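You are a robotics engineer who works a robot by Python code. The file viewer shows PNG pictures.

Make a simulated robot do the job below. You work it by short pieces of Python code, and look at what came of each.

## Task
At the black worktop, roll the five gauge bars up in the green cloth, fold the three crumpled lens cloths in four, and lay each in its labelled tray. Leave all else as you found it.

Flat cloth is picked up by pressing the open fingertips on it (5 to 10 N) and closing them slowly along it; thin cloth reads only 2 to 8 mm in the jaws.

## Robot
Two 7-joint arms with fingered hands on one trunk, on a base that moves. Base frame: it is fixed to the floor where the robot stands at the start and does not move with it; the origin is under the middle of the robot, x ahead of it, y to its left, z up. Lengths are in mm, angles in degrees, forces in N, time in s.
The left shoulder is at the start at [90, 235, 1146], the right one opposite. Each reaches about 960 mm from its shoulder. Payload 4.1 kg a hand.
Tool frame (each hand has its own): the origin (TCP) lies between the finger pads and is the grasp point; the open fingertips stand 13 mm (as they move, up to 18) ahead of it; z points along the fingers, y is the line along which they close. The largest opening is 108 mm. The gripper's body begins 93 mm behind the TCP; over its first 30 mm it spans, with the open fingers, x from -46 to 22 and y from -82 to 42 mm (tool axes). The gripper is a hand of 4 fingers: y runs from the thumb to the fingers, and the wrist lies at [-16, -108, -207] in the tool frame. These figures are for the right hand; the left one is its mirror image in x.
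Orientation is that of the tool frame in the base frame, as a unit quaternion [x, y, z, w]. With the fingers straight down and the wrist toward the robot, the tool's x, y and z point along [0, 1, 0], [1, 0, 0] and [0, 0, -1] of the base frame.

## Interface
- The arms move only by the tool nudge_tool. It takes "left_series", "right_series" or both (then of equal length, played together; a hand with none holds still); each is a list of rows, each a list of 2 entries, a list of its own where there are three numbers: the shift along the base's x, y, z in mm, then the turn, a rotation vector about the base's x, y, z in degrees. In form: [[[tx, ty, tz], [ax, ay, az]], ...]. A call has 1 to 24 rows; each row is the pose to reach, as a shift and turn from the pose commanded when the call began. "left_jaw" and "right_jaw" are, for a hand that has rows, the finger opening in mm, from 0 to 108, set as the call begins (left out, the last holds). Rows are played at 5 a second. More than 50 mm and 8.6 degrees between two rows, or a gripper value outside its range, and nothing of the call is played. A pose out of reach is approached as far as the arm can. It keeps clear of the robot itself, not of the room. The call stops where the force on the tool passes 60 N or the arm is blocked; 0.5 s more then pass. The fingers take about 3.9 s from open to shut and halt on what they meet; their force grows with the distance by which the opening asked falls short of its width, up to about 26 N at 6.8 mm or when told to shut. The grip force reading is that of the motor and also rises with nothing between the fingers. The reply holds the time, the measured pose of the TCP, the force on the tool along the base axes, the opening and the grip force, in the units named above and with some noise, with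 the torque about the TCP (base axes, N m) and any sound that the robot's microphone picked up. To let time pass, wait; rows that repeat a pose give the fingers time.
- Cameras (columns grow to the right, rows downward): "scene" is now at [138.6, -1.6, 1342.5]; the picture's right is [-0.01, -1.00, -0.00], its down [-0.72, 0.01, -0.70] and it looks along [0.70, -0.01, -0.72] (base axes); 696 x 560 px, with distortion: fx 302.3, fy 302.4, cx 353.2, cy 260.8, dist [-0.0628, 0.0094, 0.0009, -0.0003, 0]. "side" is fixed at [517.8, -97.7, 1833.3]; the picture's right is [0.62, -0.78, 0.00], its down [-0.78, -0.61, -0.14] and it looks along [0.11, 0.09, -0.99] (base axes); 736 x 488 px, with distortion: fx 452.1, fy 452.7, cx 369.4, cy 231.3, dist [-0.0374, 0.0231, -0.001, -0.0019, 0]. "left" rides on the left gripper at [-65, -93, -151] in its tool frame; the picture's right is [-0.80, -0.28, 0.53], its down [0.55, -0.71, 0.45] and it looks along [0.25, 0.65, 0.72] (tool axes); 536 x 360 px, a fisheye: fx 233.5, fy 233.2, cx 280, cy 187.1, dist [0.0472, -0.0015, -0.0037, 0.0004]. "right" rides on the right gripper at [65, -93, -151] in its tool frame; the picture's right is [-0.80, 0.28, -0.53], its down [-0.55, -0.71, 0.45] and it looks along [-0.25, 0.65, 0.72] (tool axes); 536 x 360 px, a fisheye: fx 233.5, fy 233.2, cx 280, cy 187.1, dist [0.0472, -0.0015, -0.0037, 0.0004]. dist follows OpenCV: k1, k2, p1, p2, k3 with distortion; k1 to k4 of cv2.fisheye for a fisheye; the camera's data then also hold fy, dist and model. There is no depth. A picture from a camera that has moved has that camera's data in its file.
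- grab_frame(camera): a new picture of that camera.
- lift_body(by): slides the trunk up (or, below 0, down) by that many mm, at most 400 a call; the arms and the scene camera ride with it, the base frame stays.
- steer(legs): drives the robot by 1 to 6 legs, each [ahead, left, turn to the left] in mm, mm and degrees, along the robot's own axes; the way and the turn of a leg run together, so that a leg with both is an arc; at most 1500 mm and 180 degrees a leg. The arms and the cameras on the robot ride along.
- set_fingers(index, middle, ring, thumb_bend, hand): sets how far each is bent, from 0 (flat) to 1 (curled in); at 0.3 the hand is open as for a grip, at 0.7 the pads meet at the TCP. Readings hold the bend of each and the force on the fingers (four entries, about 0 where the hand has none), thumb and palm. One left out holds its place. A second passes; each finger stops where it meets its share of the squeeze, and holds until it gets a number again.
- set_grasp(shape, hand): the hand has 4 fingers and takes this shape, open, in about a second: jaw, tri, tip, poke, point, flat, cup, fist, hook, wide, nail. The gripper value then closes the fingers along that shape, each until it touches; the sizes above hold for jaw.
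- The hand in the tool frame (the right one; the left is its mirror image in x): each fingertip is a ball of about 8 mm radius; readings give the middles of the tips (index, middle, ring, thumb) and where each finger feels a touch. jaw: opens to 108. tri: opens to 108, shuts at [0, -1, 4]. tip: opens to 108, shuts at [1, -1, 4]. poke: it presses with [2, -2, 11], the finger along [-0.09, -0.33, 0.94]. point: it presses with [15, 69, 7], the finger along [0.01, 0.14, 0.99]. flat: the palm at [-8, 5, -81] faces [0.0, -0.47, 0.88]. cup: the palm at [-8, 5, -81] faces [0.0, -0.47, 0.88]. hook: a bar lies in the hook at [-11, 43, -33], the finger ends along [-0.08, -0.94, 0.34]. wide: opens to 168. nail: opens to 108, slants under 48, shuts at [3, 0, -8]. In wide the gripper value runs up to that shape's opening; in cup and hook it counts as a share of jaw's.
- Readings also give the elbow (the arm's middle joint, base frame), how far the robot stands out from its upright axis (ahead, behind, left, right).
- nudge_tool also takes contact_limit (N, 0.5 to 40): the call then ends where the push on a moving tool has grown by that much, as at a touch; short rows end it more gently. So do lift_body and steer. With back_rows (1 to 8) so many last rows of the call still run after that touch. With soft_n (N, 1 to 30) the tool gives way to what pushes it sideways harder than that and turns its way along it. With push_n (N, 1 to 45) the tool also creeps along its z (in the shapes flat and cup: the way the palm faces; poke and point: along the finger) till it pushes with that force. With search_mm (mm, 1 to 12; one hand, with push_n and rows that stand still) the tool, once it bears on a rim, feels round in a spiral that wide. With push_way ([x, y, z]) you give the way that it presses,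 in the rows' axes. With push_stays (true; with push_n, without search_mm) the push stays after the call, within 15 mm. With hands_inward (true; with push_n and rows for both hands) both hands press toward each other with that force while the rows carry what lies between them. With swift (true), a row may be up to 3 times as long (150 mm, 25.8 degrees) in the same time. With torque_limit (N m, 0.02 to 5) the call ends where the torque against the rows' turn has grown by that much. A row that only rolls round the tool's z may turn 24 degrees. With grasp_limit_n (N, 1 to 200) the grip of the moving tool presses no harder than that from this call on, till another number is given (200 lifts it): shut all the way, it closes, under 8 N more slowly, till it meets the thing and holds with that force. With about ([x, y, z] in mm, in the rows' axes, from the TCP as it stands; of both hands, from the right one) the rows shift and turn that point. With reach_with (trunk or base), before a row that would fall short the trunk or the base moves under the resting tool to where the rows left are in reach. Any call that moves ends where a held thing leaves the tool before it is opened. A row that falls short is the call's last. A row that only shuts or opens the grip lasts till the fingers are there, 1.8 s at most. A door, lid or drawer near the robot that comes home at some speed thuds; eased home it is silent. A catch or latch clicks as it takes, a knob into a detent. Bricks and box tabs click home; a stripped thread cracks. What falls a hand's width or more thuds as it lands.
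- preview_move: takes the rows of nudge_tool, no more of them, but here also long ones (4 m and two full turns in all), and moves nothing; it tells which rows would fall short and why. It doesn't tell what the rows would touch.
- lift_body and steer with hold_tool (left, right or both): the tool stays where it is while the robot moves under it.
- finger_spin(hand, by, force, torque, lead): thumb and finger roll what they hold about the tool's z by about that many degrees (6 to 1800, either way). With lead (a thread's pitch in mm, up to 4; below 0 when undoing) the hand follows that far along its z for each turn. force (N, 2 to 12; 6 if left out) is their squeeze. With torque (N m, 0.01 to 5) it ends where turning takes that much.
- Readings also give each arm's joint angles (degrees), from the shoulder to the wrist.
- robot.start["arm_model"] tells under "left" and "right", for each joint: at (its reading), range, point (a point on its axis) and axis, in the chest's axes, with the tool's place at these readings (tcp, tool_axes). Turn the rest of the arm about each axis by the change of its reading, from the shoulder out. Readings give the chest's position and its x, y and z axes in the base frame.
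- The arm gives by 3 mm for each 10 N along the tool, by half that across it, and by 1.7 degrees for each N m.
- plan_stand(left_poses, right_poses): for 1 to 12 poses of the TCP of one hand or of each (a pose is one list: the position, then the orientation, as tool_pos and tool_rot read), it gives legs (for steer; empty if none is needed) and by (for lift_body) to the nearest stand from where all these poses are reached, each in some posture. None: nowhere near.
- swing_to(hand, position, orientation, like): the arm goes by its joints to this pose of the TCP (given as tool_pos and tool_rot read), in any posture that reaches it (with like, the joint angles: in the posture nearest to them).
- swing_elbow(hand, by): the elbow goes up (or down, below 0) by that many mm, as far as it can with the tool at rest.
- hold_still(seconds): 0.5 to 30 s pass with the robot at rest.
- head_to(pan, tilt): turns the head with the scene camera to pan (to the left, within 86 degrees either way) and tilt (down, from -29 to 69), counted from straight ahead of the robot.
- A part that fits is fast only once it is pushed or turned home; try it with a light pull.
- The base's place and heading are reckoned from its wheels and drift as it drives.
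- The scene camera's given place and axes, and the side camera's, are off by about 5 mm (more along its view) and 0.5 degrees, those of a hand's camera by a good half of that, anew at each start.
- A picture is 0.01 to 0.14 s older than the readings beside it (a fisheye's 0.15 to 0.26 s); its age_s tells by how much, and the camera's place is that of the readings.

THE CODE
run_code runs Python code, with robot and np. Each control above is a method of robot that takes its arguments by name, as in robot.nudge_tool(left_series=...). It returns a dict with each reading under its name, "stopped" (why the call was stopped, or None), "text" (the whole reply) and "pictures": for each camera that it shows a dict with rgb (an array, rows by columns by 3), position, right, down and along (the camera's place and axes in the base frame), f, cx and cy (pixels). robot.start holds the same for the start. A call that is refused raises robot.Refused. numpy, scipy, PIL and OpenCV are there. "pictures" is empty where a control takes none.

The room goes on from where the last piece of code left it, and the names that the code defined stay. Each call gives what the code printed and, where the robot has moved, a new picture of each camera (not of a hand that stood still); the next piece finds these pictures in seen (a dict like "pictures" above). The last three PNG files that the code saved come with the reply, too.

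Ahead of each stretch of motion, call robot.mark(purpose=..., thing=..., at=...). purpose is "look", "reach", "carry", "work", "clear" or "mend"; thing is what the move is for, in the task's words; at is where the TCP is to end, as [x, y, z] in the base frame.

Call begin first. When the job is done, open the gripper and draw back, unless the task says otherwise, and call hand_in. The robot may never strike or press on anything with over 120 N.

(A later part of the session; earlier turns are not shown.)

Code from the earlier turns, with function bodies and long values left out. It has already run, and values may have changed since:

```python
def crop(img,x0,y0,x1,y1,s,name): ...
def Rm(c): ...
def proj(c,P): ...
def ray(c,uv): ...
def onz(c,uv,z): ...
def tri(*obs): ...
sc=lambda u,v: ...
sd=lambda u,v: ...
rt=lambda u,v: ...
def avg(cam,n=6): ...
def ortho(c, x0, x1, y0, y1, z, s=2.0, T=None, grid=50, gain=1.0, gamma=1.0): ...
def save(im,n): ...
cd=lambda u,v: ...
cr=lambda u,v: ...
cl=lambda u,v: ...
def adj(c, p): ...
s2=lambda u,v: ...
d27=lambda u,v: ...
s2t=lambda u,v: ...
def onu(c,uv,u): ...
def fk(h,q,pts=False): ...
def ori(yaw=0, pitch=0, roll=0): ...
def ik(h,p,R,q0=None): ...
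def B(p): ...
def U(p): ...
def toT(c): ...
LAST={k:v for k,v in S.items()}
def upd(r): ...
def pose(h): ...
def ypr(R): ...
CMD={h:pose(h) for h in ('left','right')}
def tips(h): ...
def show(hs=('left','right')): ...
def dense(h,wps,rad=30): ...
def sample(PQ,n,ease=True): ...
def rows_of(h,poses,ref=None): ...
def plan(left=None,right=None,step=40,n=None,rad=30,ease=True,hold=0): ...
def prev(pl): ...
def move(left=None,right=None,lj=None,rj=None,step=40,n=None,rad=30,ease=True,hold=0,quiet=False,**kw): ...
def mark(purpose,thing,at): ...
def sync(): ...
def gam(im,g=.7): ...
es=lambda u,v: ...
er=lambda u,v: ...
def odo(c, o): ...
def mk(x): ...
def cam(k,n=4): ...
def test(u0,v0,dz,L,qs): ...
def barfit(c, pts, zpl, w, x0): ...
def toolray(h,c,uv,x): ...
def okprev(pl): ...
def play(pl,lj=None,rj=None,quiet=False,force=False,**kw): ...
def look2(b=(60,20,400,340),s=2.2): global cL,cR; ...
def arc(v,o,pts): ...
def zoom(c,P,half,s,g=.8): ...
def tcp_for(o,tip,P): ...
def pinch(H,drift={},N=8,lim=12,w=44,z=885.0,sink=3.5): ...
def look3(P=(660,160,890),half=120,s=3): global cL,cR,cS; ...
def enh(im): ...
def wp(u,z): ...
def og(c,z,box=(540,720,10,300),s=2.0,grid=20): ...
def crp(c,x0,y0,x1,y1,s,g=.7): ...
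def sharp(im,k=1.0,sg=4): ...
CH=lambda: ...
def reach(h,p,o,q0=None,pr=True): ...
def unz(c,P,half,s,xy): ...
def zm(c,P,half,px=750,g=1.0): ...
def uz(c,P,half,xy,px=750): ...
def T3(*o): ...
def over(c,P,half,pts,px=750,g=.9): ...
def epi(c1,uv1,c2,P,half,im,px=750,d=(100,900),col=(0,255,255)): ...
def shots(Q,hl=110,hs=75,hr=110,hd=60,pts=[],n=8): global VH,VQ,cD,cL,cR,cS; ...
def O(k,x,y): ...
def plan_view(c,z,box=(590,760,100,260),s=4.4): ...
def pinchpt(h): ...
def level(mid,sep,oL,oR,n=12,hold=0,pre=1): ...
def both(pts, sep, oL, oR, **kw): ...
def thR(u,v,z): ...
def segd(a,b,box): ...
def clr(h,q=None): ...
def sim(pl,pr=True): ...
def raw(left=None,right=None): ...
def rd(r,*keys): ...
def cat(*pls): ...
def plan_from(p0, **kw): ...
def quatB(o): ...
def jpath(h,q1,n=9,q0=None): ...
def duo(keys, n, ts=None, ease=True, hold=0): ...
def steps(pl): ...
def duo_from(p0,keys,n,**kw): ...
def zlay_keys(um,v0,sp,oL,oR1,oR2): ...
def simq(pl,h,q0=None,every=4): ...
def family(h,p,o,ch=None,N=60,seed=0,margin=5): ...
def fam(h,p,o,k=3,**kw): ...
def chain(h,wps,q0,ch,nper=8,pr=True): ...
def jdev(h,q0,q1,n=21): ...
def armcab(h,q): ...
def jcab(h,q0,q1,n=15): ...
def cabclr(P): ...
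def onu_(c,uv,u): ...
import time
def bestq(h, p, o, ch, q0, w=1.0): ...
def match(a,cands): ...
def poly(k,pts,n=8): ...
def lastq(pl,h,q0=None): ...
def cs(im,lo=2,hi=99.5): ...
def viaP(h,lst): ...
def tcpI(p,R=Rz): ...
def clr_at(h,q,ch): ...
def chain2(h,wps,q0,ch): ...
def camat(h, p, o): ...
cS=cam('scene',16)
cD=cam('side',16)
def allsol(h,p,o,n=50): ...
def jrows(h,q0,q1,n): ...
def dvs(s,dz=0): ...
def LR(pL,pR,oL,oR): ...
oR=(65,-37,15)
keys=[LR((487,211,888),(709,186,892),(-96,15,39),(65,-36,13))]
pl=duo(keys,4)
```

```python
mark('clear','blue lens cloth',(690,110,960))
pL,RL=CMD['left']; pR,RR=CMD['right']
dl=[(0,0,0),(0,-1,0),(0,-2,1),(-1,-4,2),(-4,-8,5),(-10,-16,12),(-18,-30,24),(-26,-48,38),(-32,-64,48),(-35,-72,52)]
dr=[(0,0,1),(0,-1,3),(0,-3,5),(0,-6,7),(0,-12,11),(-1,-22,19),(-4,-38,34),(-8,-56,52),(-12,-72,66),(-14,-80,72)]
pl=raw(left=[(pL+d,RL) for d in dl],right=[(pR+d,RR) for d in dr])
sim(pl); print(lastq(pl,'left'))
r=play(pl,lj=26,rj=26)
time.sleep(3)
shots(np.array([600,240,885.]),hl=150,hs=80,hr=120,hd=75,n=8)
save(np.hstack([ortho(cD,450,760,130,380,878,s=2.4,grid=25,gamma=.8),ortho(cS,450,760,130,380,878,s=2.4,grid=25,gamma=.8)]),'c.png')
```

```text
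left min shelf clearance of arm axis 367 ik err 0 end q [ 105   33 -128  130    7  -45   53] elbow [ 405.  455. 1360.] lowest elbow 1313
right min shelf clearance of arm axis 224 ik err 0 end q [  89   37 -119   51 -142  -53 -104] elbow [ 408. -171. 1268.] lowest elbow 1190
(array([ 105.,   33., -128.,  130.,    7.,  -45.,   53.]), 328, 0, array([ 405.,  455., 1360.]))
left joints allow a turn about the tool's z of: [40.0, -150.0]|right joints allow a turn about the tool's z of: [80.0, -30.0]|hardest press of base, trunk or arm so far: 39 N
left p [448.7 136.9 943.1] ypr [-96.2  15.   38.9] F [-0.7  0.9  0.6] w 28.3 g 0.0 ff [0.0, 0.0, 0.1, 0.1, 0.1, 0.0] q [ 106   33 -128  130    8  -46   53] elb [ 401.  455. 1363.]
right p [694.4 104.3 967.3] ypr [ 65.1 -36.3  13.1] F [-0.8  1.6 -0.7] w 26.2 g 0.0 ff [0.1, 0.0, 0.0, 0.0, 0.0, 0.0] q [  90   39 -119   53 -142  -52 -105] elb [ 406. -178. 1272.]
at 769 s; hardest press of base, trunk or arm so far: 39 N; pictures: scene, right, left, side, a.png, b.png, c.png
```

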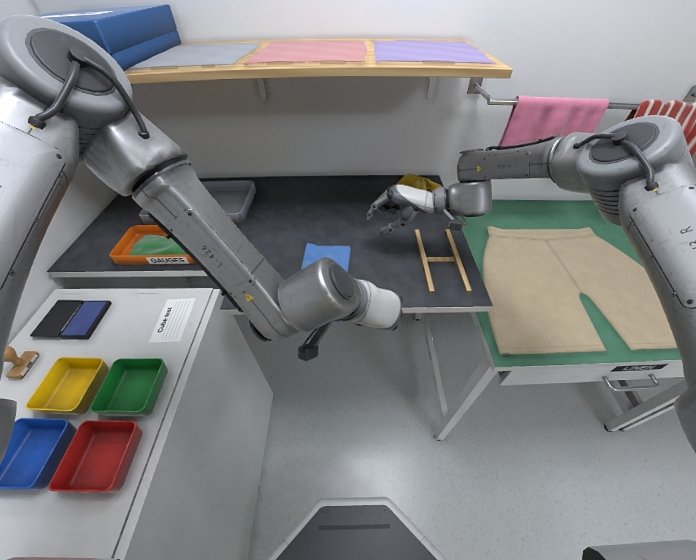

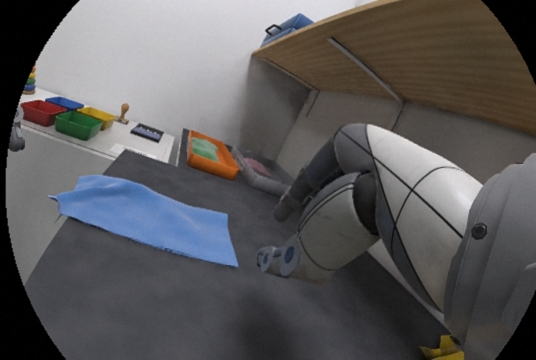

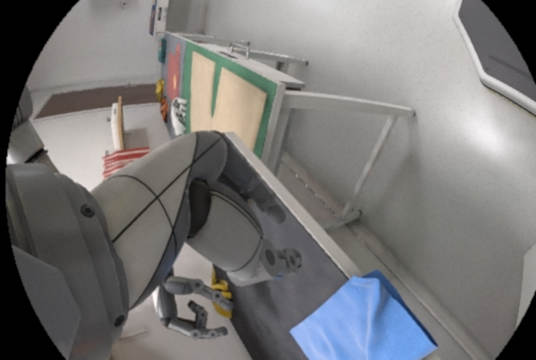

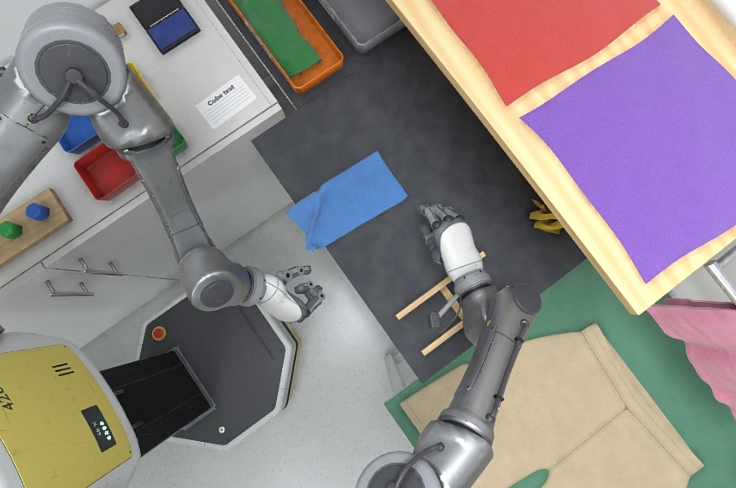

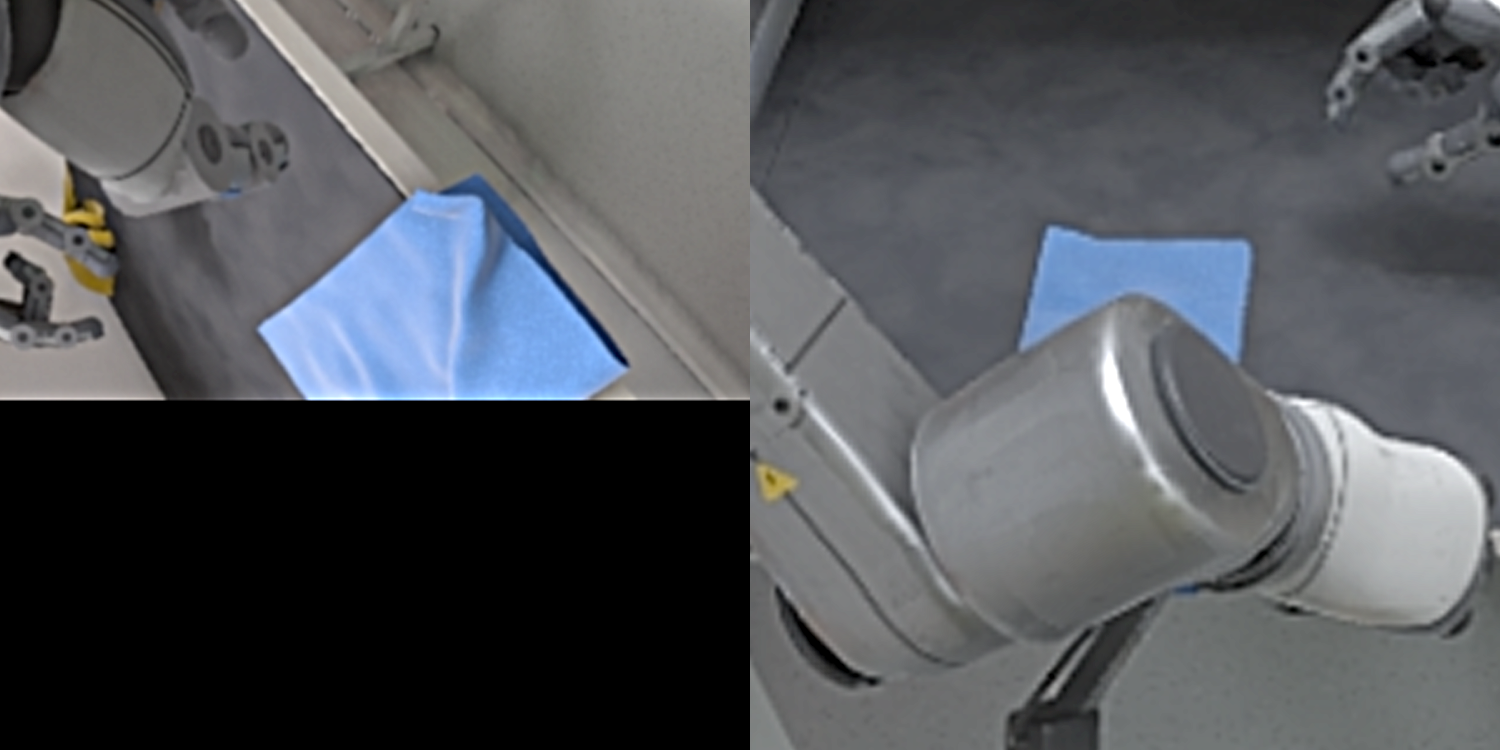

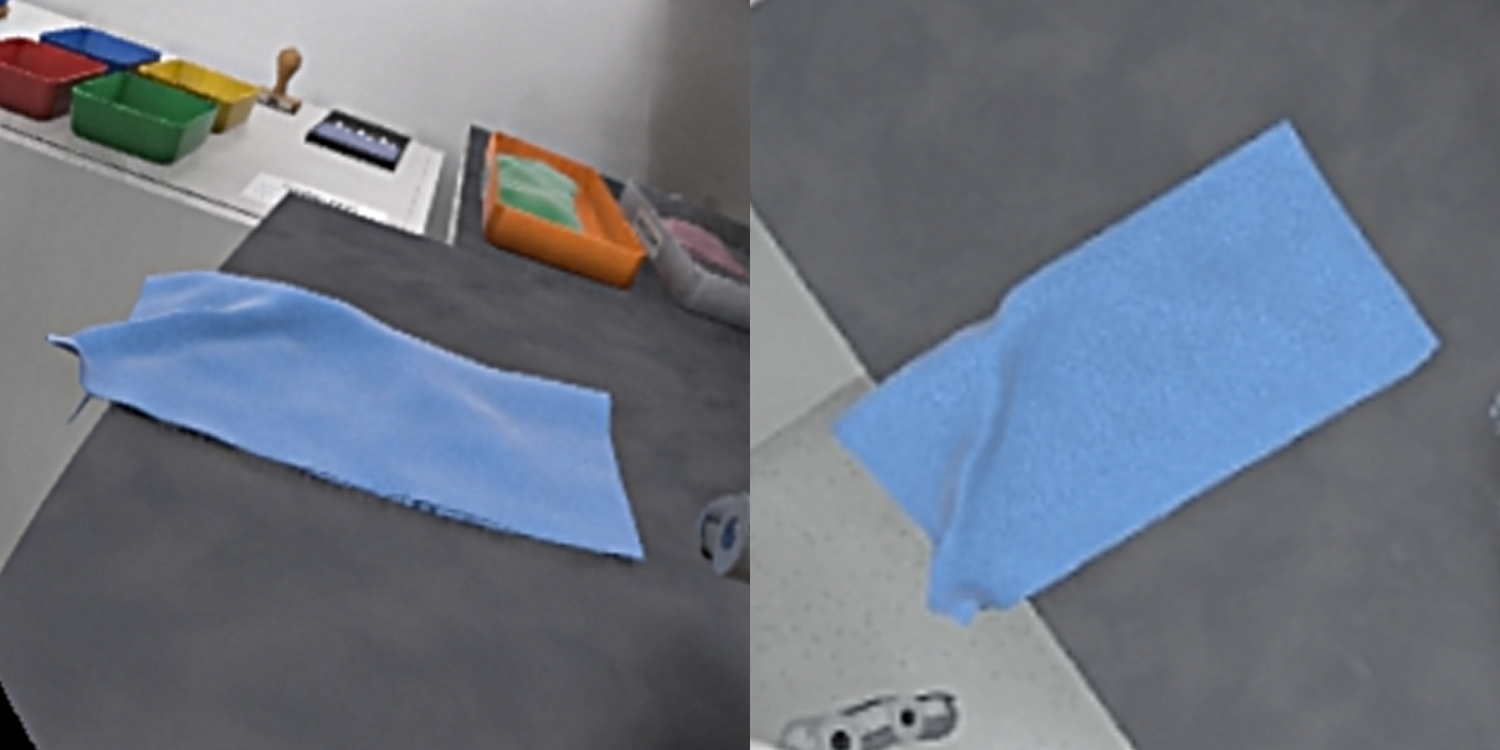

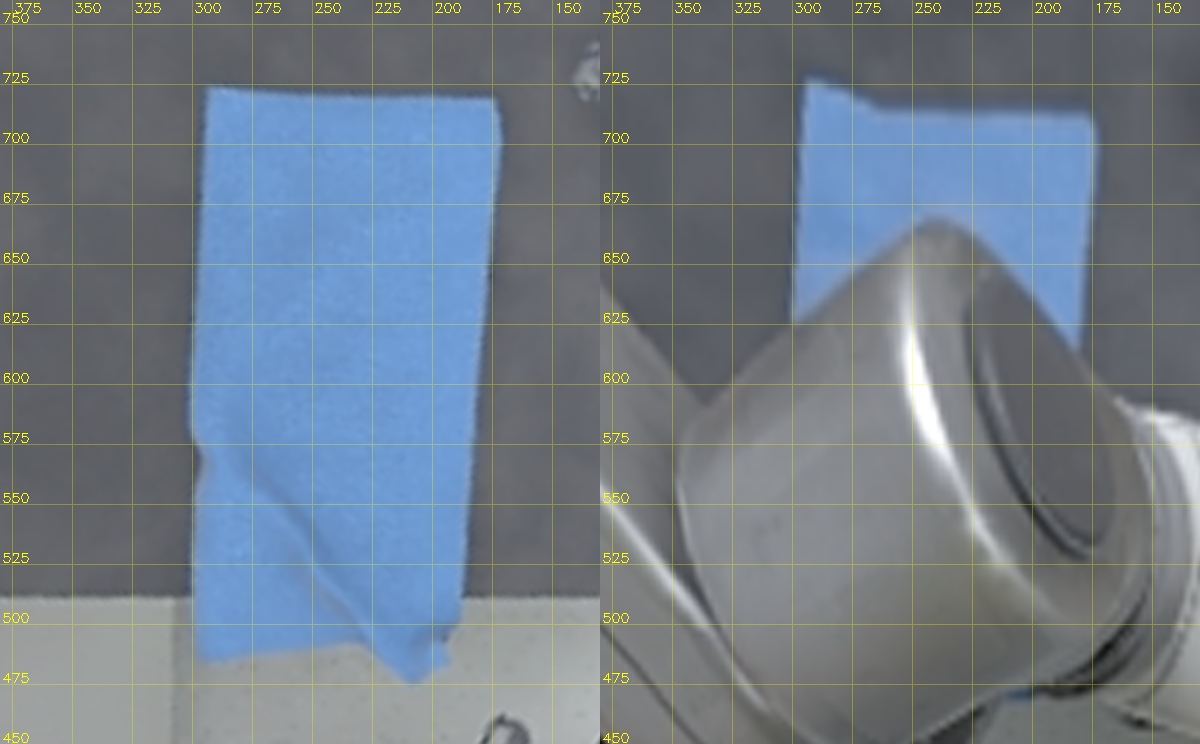

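```python
RD=poly('D',[(930,590),(958,500),(985,410),(1005,335),(1020,300)])
RL_=poly('L',[(483,205),(472,250),(458,310),(452,385)])
for p in [(85,333),(130,322),(170,316),(210,311),(260,305),(300,300)]: print(p,match(O('R',*p),RD),match(O('R',*p),RL_))
T3(O('R',50,338),O('D',968,624),O('L',418,192))
T3(O('R',70,422),O('L',475,175))
T3(O('R',147,276),O('D',833,430),O('L',628,365))
T3(O('R',610,394),O('D',1286,121),O('S',1048,226))
T3(O('R',642,558),O('D',1440,345),O('S',1250,241),O('L',258,328))
shots(np.array([520,240,885.]),hl=70,hs=40,hr=55,hd=40,n=16)
```

```text
(85, 333) (array([483.3, 216.8, 877.2]), np.float64(0.4), 1) (array([482.8, 217.6, 876.9]), np.float64(0.4), 5)
(130, 322) (array([498.5, 228.1, 881.6]), np.float64(1.1), 5) (array([497.5, 227.2, 881.6]), np.float64(0.3), 11)
(170, 316) (array([511.3, 237.2, 884.4]), np.float64(0.1), 8) (array([511.6, 236.5, 885.2]), np.float64(0.4), 16)
(210, 311) (array([524.2, 246.5, 886.9]), np.float64(1.1), 11) (array([524.9, 246.3, 886.5]), np.float64(0.7), 19)
(260, 305) (array([542.9, 261.4, 889.1]), np.float64(0.2), 16) (array([542.6, 260.1, 888.4]), np.float64(1.5), 23)
(300, 300) (array([558.4, 274.5, 890.9]), np.float64(0.1), 21) (array([555.2, 264.4, 887.5]), np.float64(8.4), 23)
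[482.6 190.8 887. ] [2.1 2.4 0.8]
[487.2 197.9 850.1] [0.4 0.4]
[480.9 297.5 866.8] [3.4 3.6 1. ]
[720.9 292.5 881.7] [2.3 1.5 1. ]
[716.2 172.5 873.6] [3.  3.4 1.  2.9]
at 769 s; hardest press of base, trunk or arm so far: 39 N; pictures: a.png, b.png
```

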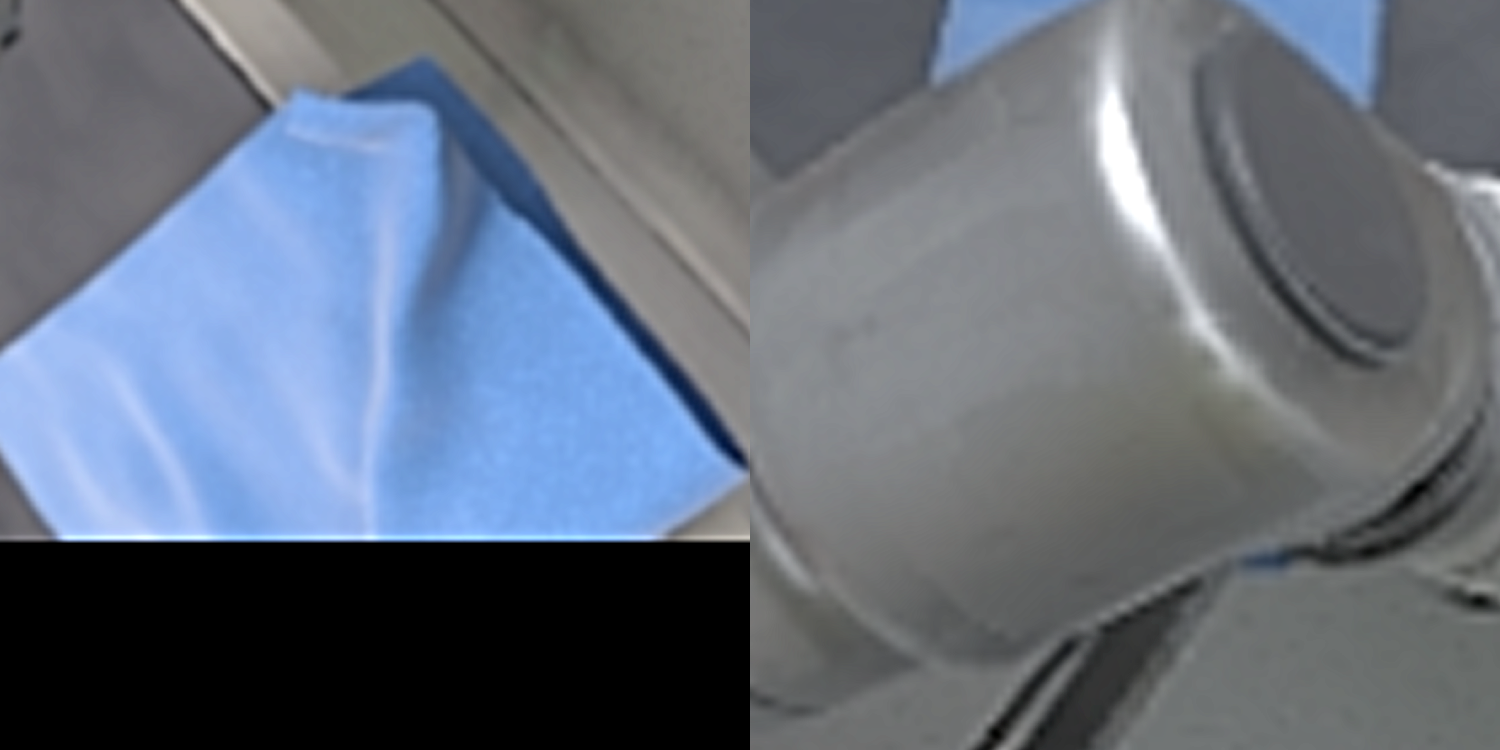

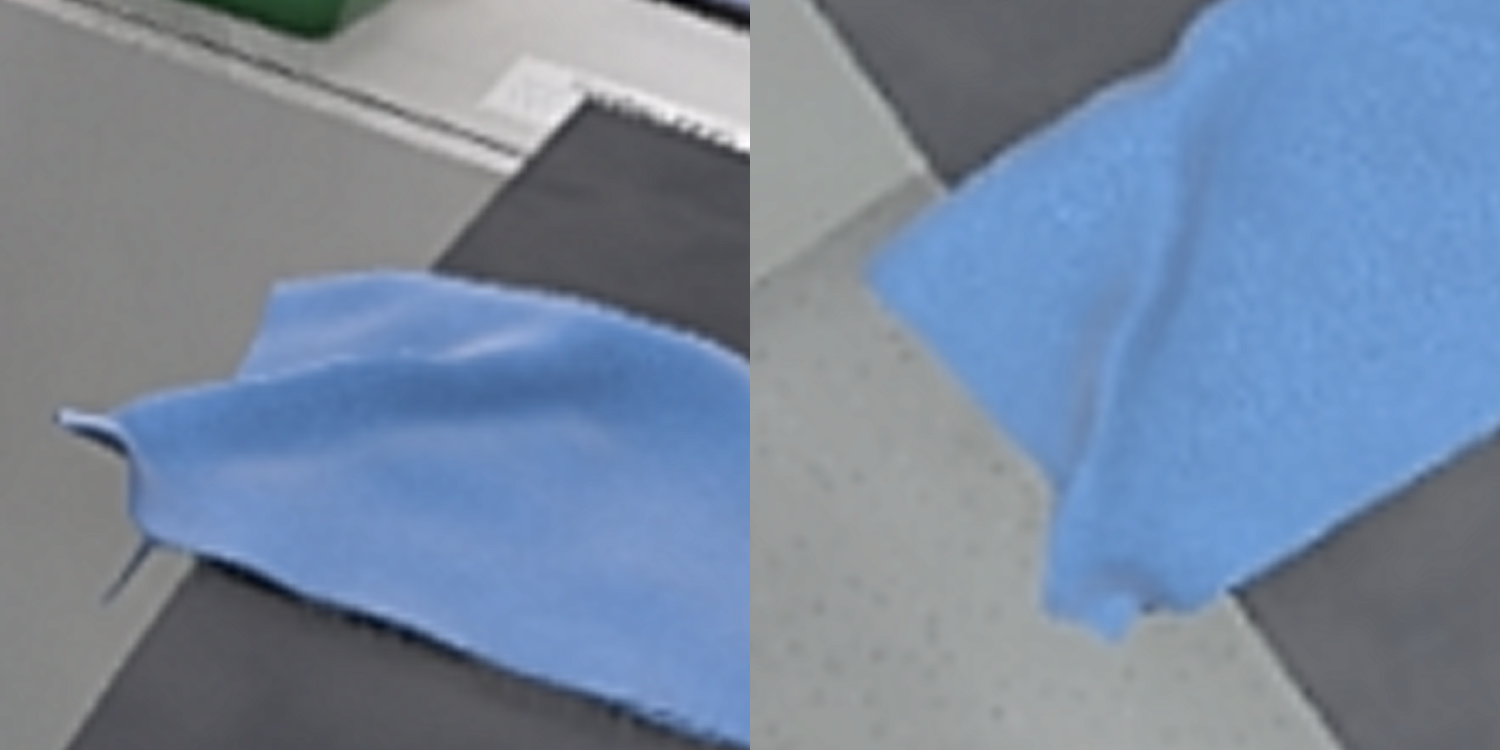

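```python
oP=(-60,-5,2)
pts=[(577,290),(556,272),(536,255),(518,241)]
p1=plan(left=[((520,230,945),(-78,4,18)),((577,290,908),oP)],right=[((690,60,1000),(45,-30,18))],n=10)
rows=[]
for i,(u,v) in enumerate(pts):
    if i: rows+=[((u,v,903),oP)]
    rows+=[((u,v,892),oP),((u,v,885.5),oP),((u,v,885.5),oP),((u,v,900),oP)]
p2=raw(left=rows+[((508,225,925),(-58,-8,3))])
pl=cat(p1,p2); sim(pl); print(lastq(pl,'left'))
mark('work','blue lens cloth',(518,241,886))
r=play(p1,lj=0,quiet=True); r=play(p2)
time.sleep(2)
shots(np.array([560,250,885.]),hl=110,hs=60,hr=90,hd=60,n=8)
```

```text
left min shelf clearance of arm axis 305 ik err 0 end q [  81   58 -109  121   16  -25   71] elbow [ 345.  633. 1265.] lowest elbow 1256
right min shelf clearance of arm axis 224 ik err 0 end q [  97   48 -123   70 -133  -34 -103] elbow [ 380. -225. 1332.] lowest elbow 1269
(array([  81.,   58., -109.,  121.,   16.,  -25.,   71.]), 260, 0, array([ 345.,  633., 1265.]))
left joints allow a turn about the tool's z of: [220.0, -120.0]|hardest press of base, trunk or arm so far: 39 N
left p [507.2 224.9 925.6] ypr [-57.8  -8.1   3.1] F [0.2 0.6 0.7] w 0.0 g 2.8 ff [0.0, 0.0, 0.0, 0.0, 0.1, 0.1] q [  81   58 -108  122   18  -26   70] elb [ 339.  637. 1261.]
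at 777 s; hardest press of base, trunk or arm so far: 39 N; pictures: scene, right, left, side, a.png, b.png
```

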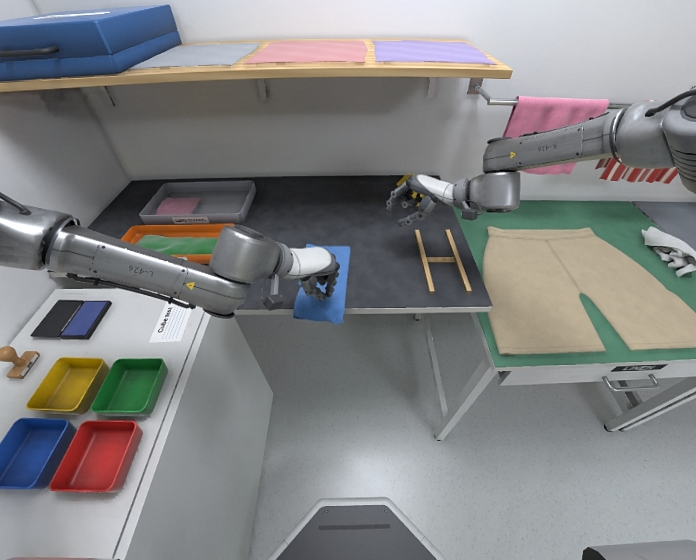

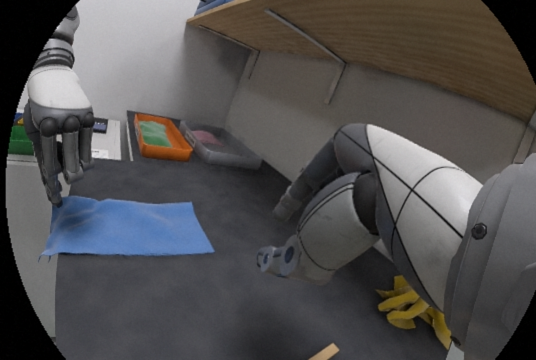

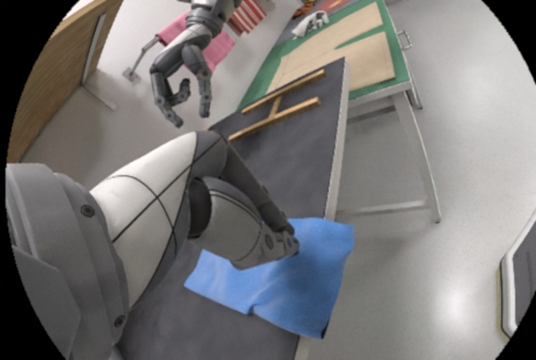

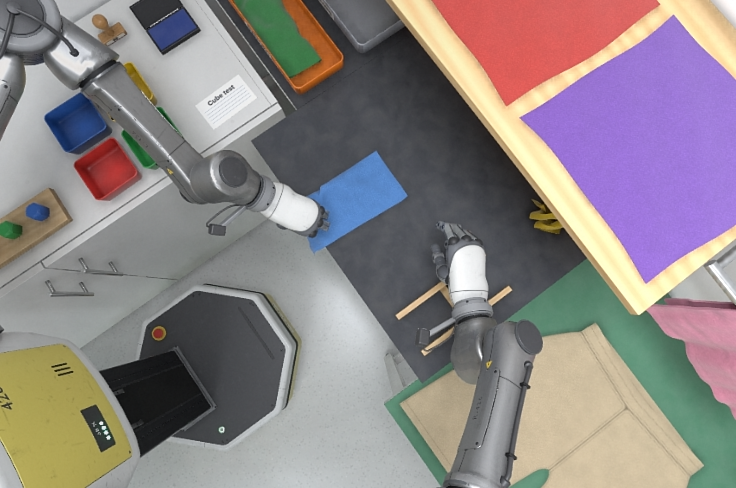

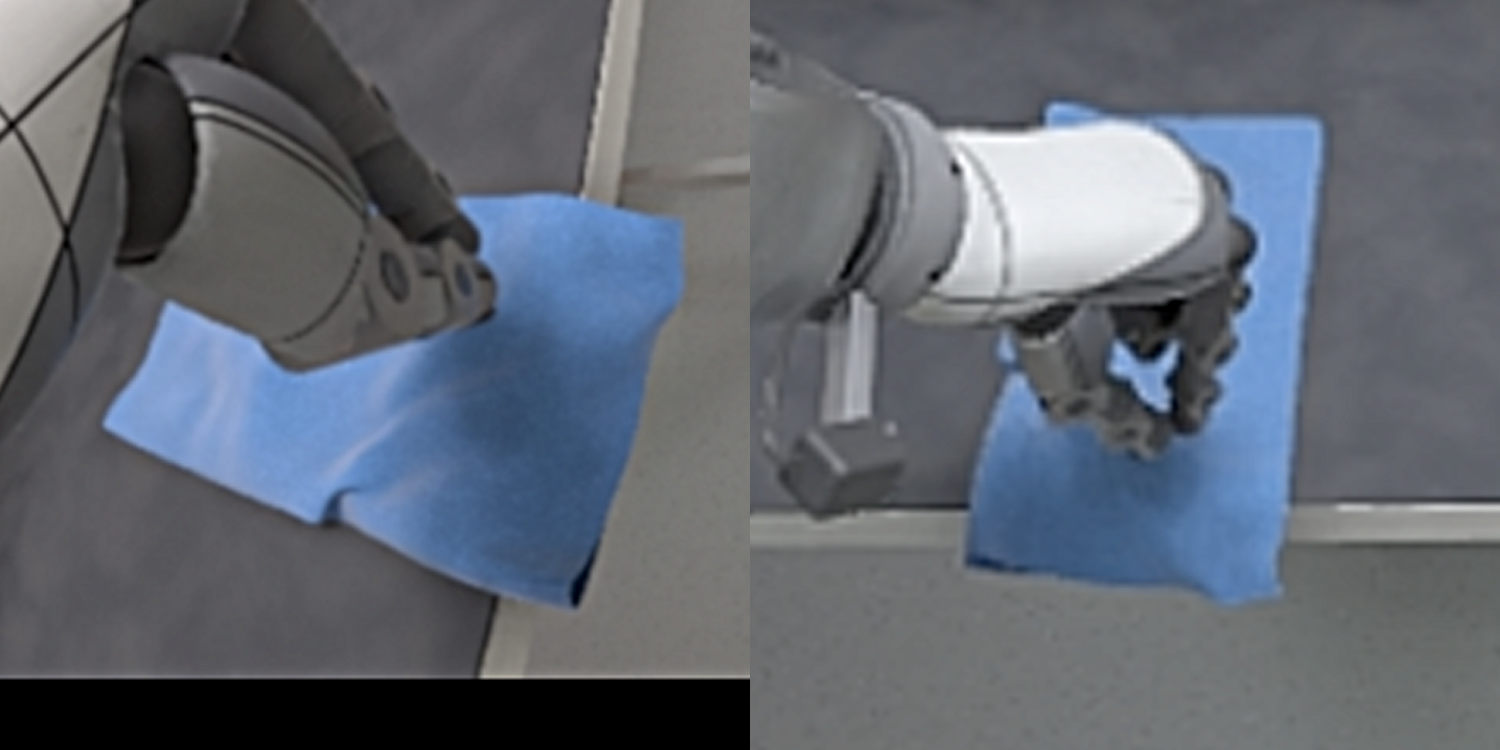

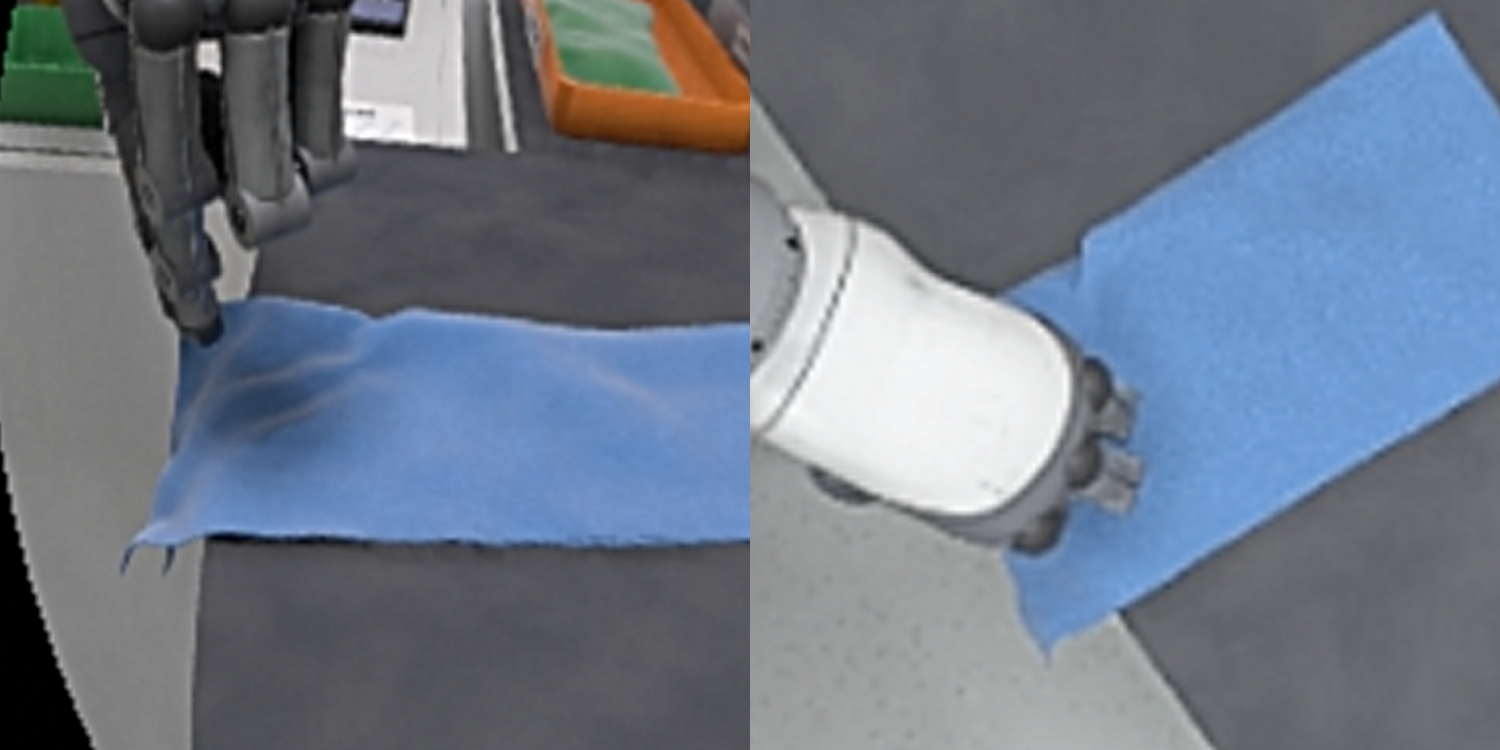

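```python
oE=(0,-72,-14)
ch=CH()+[-62,-118,0]; q=np.array(LAST['left_joint angles'],float)
for wps in ([((425,90,915),(-35,-40,6)),((440,125,885),(-5,-70,-5)),((462,243,857),oE),((504,243,857),oE)],
            [((435,140,905),(-30,-42,0)),((445,200,875),(-8,-66,-10)),((462,243,857),oE),((504,243,857),oE)]):
    q1=chain('left',wps,q,ch); print()
q2=chain('left',[((495,243,879),oE),((506,243,922),(0,-34,-10)),((440,243,998),(0,-6,-5)),((532,243,961),(0,8,-5)),((576,243,893),(0,20,-5))],q1,ch)
```

```text
(425, 90, 915) (-35, -40, 6) err 0 [ 40.  50. -84. 122. -40. -53.  94.] elb [ 188.  536. 1046.] wr [ 245.  210. 1004.]
    (440, 125, 885) (-5, -70, -5) err 0 [ 26.  38. -79.  97. -82. -74. 123.] elb [132. 485. 953.] wr [214. 179. 853.]
    (462, 243, 857) (0, -72, -14) err 0 [ 26.  50. -80.  89. -89. -73. 148.] elb [ 120.  552. 1005.] wr [241. 309. 815.]
    (504, 243, 857) (0, -72, -14) err 0 [ 30.  48. -79.  84. -88. -70. 152.] elb [ 142.  540. 1007.] wr [283. 309. 815.]

    (435, 140, 905) (-30, -42, 0) err 0 [ 28.  54. -72. 118. -47. -40. 101.] elb [ 128.  569. 1032.] wr [253. 263. 986.]
    (445, 200, 875) (-8, -66, -10) err 0 [ 17.  49. -64.  99. -92. -55. 139.] elb [ 72. 551. 978.] wr [227. 283. 858.]
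    (462, 243, 857) (0, -72, -14) err 0 [ 17.  48. -64.  89. -98. -63. 149.] elb [ 73. 547. 974.] wr [241. 309. 815.]
    (504, 243, 857) (0, -72, -14) err 0 [ 21.  46. -63.  84. -98. -60. 152.] elb [ 99. 534. 975.] wr [283. 309. 815.]

    (495, 243, 879) (0, -72, -14) err 0 [ 20.  48. -62.  89. -96. -59. 149.] elb [ 92. 545. 982.] wr [274. 309. 837.]
    (506, 243, 922) (0, -34, -10) err 0 [ 32.  59. -67. 119. -25. -56. 104.] elb [ 139.  584. 1065.] wr [ 304.  295. 1028.]
    (440, 243, 998) (0, -6, -5) err 0 [ 53.  68. -68. 140.  29. -77.  91.] elb [ 191.  596. 1185.] wr [ 311.  277. 1190.]
    (532, 243, 961) (0, 8, -5) err 0 [ 62.  59. -68. 115.  52. -71.  76.] elb [ 246.  550. 1188.] wr [ 453.  277. 1179.]
    (576, 243, 893) (0, 20, -5) err 0 [ 64.  49. -71.  93.  65. -69.  62.] elb [ 284.  497. 1165.] wr [ 544.  277. 1123.]
at 777 s; hardest press of base, trunk or arm so far: 39 N; pictures: none, as the robot has not moved
```

```python
mark('reach','blue lens cloth',(504,243,857))
r=robot.steer(legs=[[-62,-128,0]]); upd(r); sync(); print(r['stopped'],CH().round()); show()
for wps in ([((425,75,915),(-38,-40,8)),((440,115,885),(-5,-70,-5)),((462,243,857),oE)],
            [((430,110,912),(-35,-45,4)),((445,170,880),(-10,-70,-8)),((462,243,857),oE)]):
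    pl=plan(left=wps,n=18); print(lastq(pl,'left'),okprev(pl))
```

```text
None [-110.   37. 1234.]
left p [446.2  94.5 926. ] ypr [-57.9  -8.    3.1] F [-1.5  1.1  1.4] w 0.0 g 3.0 ff [0.0, 0.0, 0.0, 0.0, 0.0, 0.0] q [  81   58 -108  122   18  -26   70] elb [ 279.  507. 1262.]
right p [ 627.8  -70.6 1001. ] ypr [ 44.9 -30.2  18.2] F [-0.   2.3 -1.8] w 26.2 g 0.1 ff [0.0, 0.1, 0.1, 0.0, 0.0, 0.0] q [  97   50 -122   72 -133  -33 -103] elb [ 315. -360. 1335.]
(array([ 26.,  52., -79.,  89., -90., -73., 150.]), 104, 0, array([ 116.,  546., 1010.])) True
(array([ 17.,  49., -65.,  89., -98., -64., 151.]), 93, 0, array([ 75., 542., 983.])) True
at 778 s; hardest press of base, trunk or arm so far: 39 N; pictures: scene, right, left, side
```

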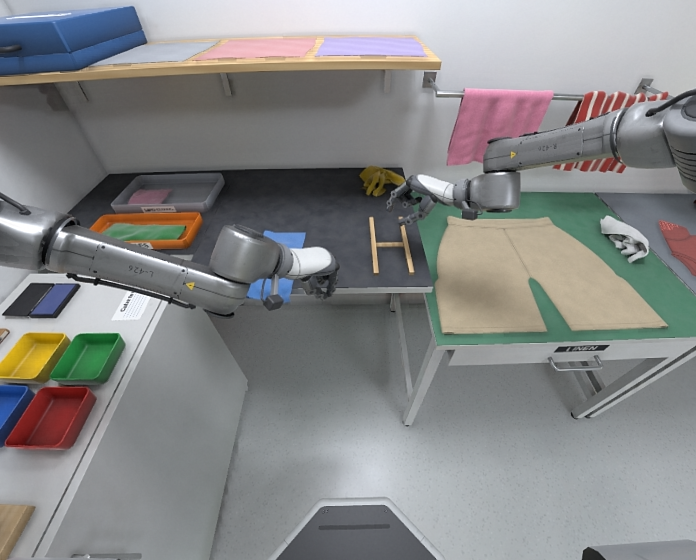

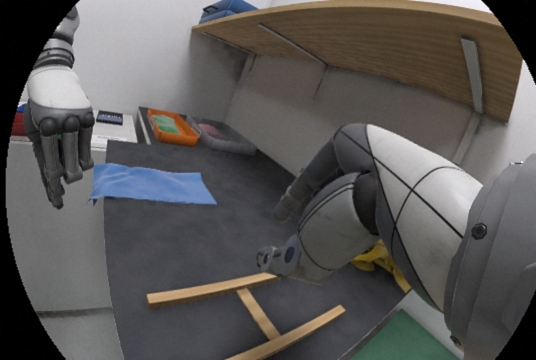

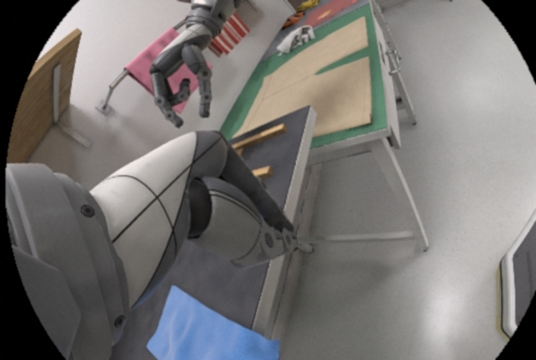

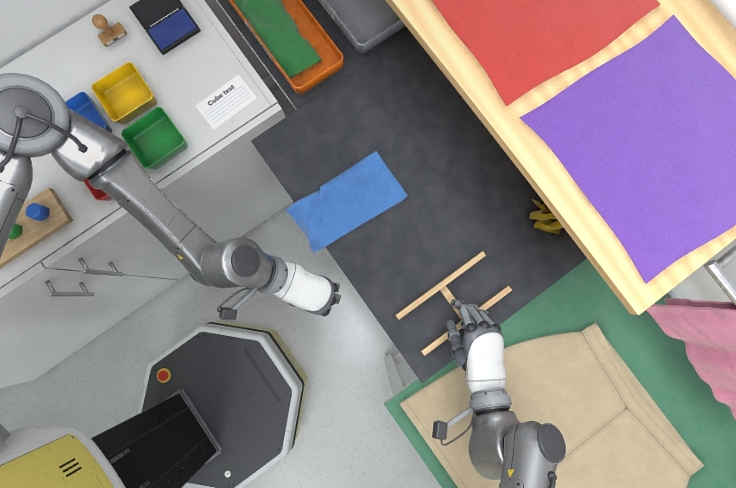

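```python
pl=plan(left=[((425,75,915),(-38,-40,8)),((438,115,885),(-5,-70,-5)),((455,243,857),oE)],right=[((600,-30,1000),(40,-28,18))],n=18)
print(lastq(pl,'left')); sim(pl)
r=play(pl,lj=54)
print(tips('left'),armcab('left',np.array(LAST['left_joint angles'])))
time.sleep(1)
shots(np.array([495,245,865.]),hl=90,hs=45,hr=55,hd=45,n=8)
save(np.hstack([ortho(cD,450,760,130,380,876,s=2.4,grid=25,gamma=.8),ortho(cS,450,760,130,380,876,s=2.4,grid=25,gamma=.8)]),'c.png')
```

```text
(array([ 25.,  52., -80.,  90., -90., -74., 149.]), 104, 0, array([ 112.,  548., 1010.]))
left min shelf clearance of arm axis 428 ik err 0 end q [ 25  52 -80  90 -90 -74 149] elbow [ 112.  548. 1010.] lowest elbow 958
right min shelf clearance of arm axis 278 ik err 0 end q [  97   50 -117   81 -126  -19 -111] elbow [ 312. -366. 1337.] lowest elbow 1332
left joints allow a turn about the tool's z of: [290.0, -180.0]|right joints allow a turn about the tool's z of: [360.0, -120.0]|hardest press of base, trunk or arm so far: 39 N
left p [455.3 244.1 856.4] ypr [ -0.1 -71.9 -13.5] F [-3.3 -0.4  2. ] w 56.1 g 0.0 ff [0.0, 0.0, 0.0, 0.1, 0.0, 0.0] q [ 22  51 -74  91 -93 -70 149] elb [ 93. 549. 999.]
right p [600.8 -28.6 999.8] ypr [ 40.3 -27.8  18. ] F [ 0.7  0.8 -0.9] w 26.2 g 0.0 ff [0.1, 0.1, 0.0, 0.0, 0.0, 0.0] q [  97   52 -117   82 -126  -19 -111] elb [ 311. -367. 1340.]
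[[469.9 243.4 888.9]
 [409.4 264.9 867.1]
 [402.8 284.4 865.4]
 [448.4 247.  821.3]] 103.31279263712354
at 783 s; hardest press of base, trunk or arm so far: 39 N; pictures: scene, right, left, side, a.png, b.png, c.png
```

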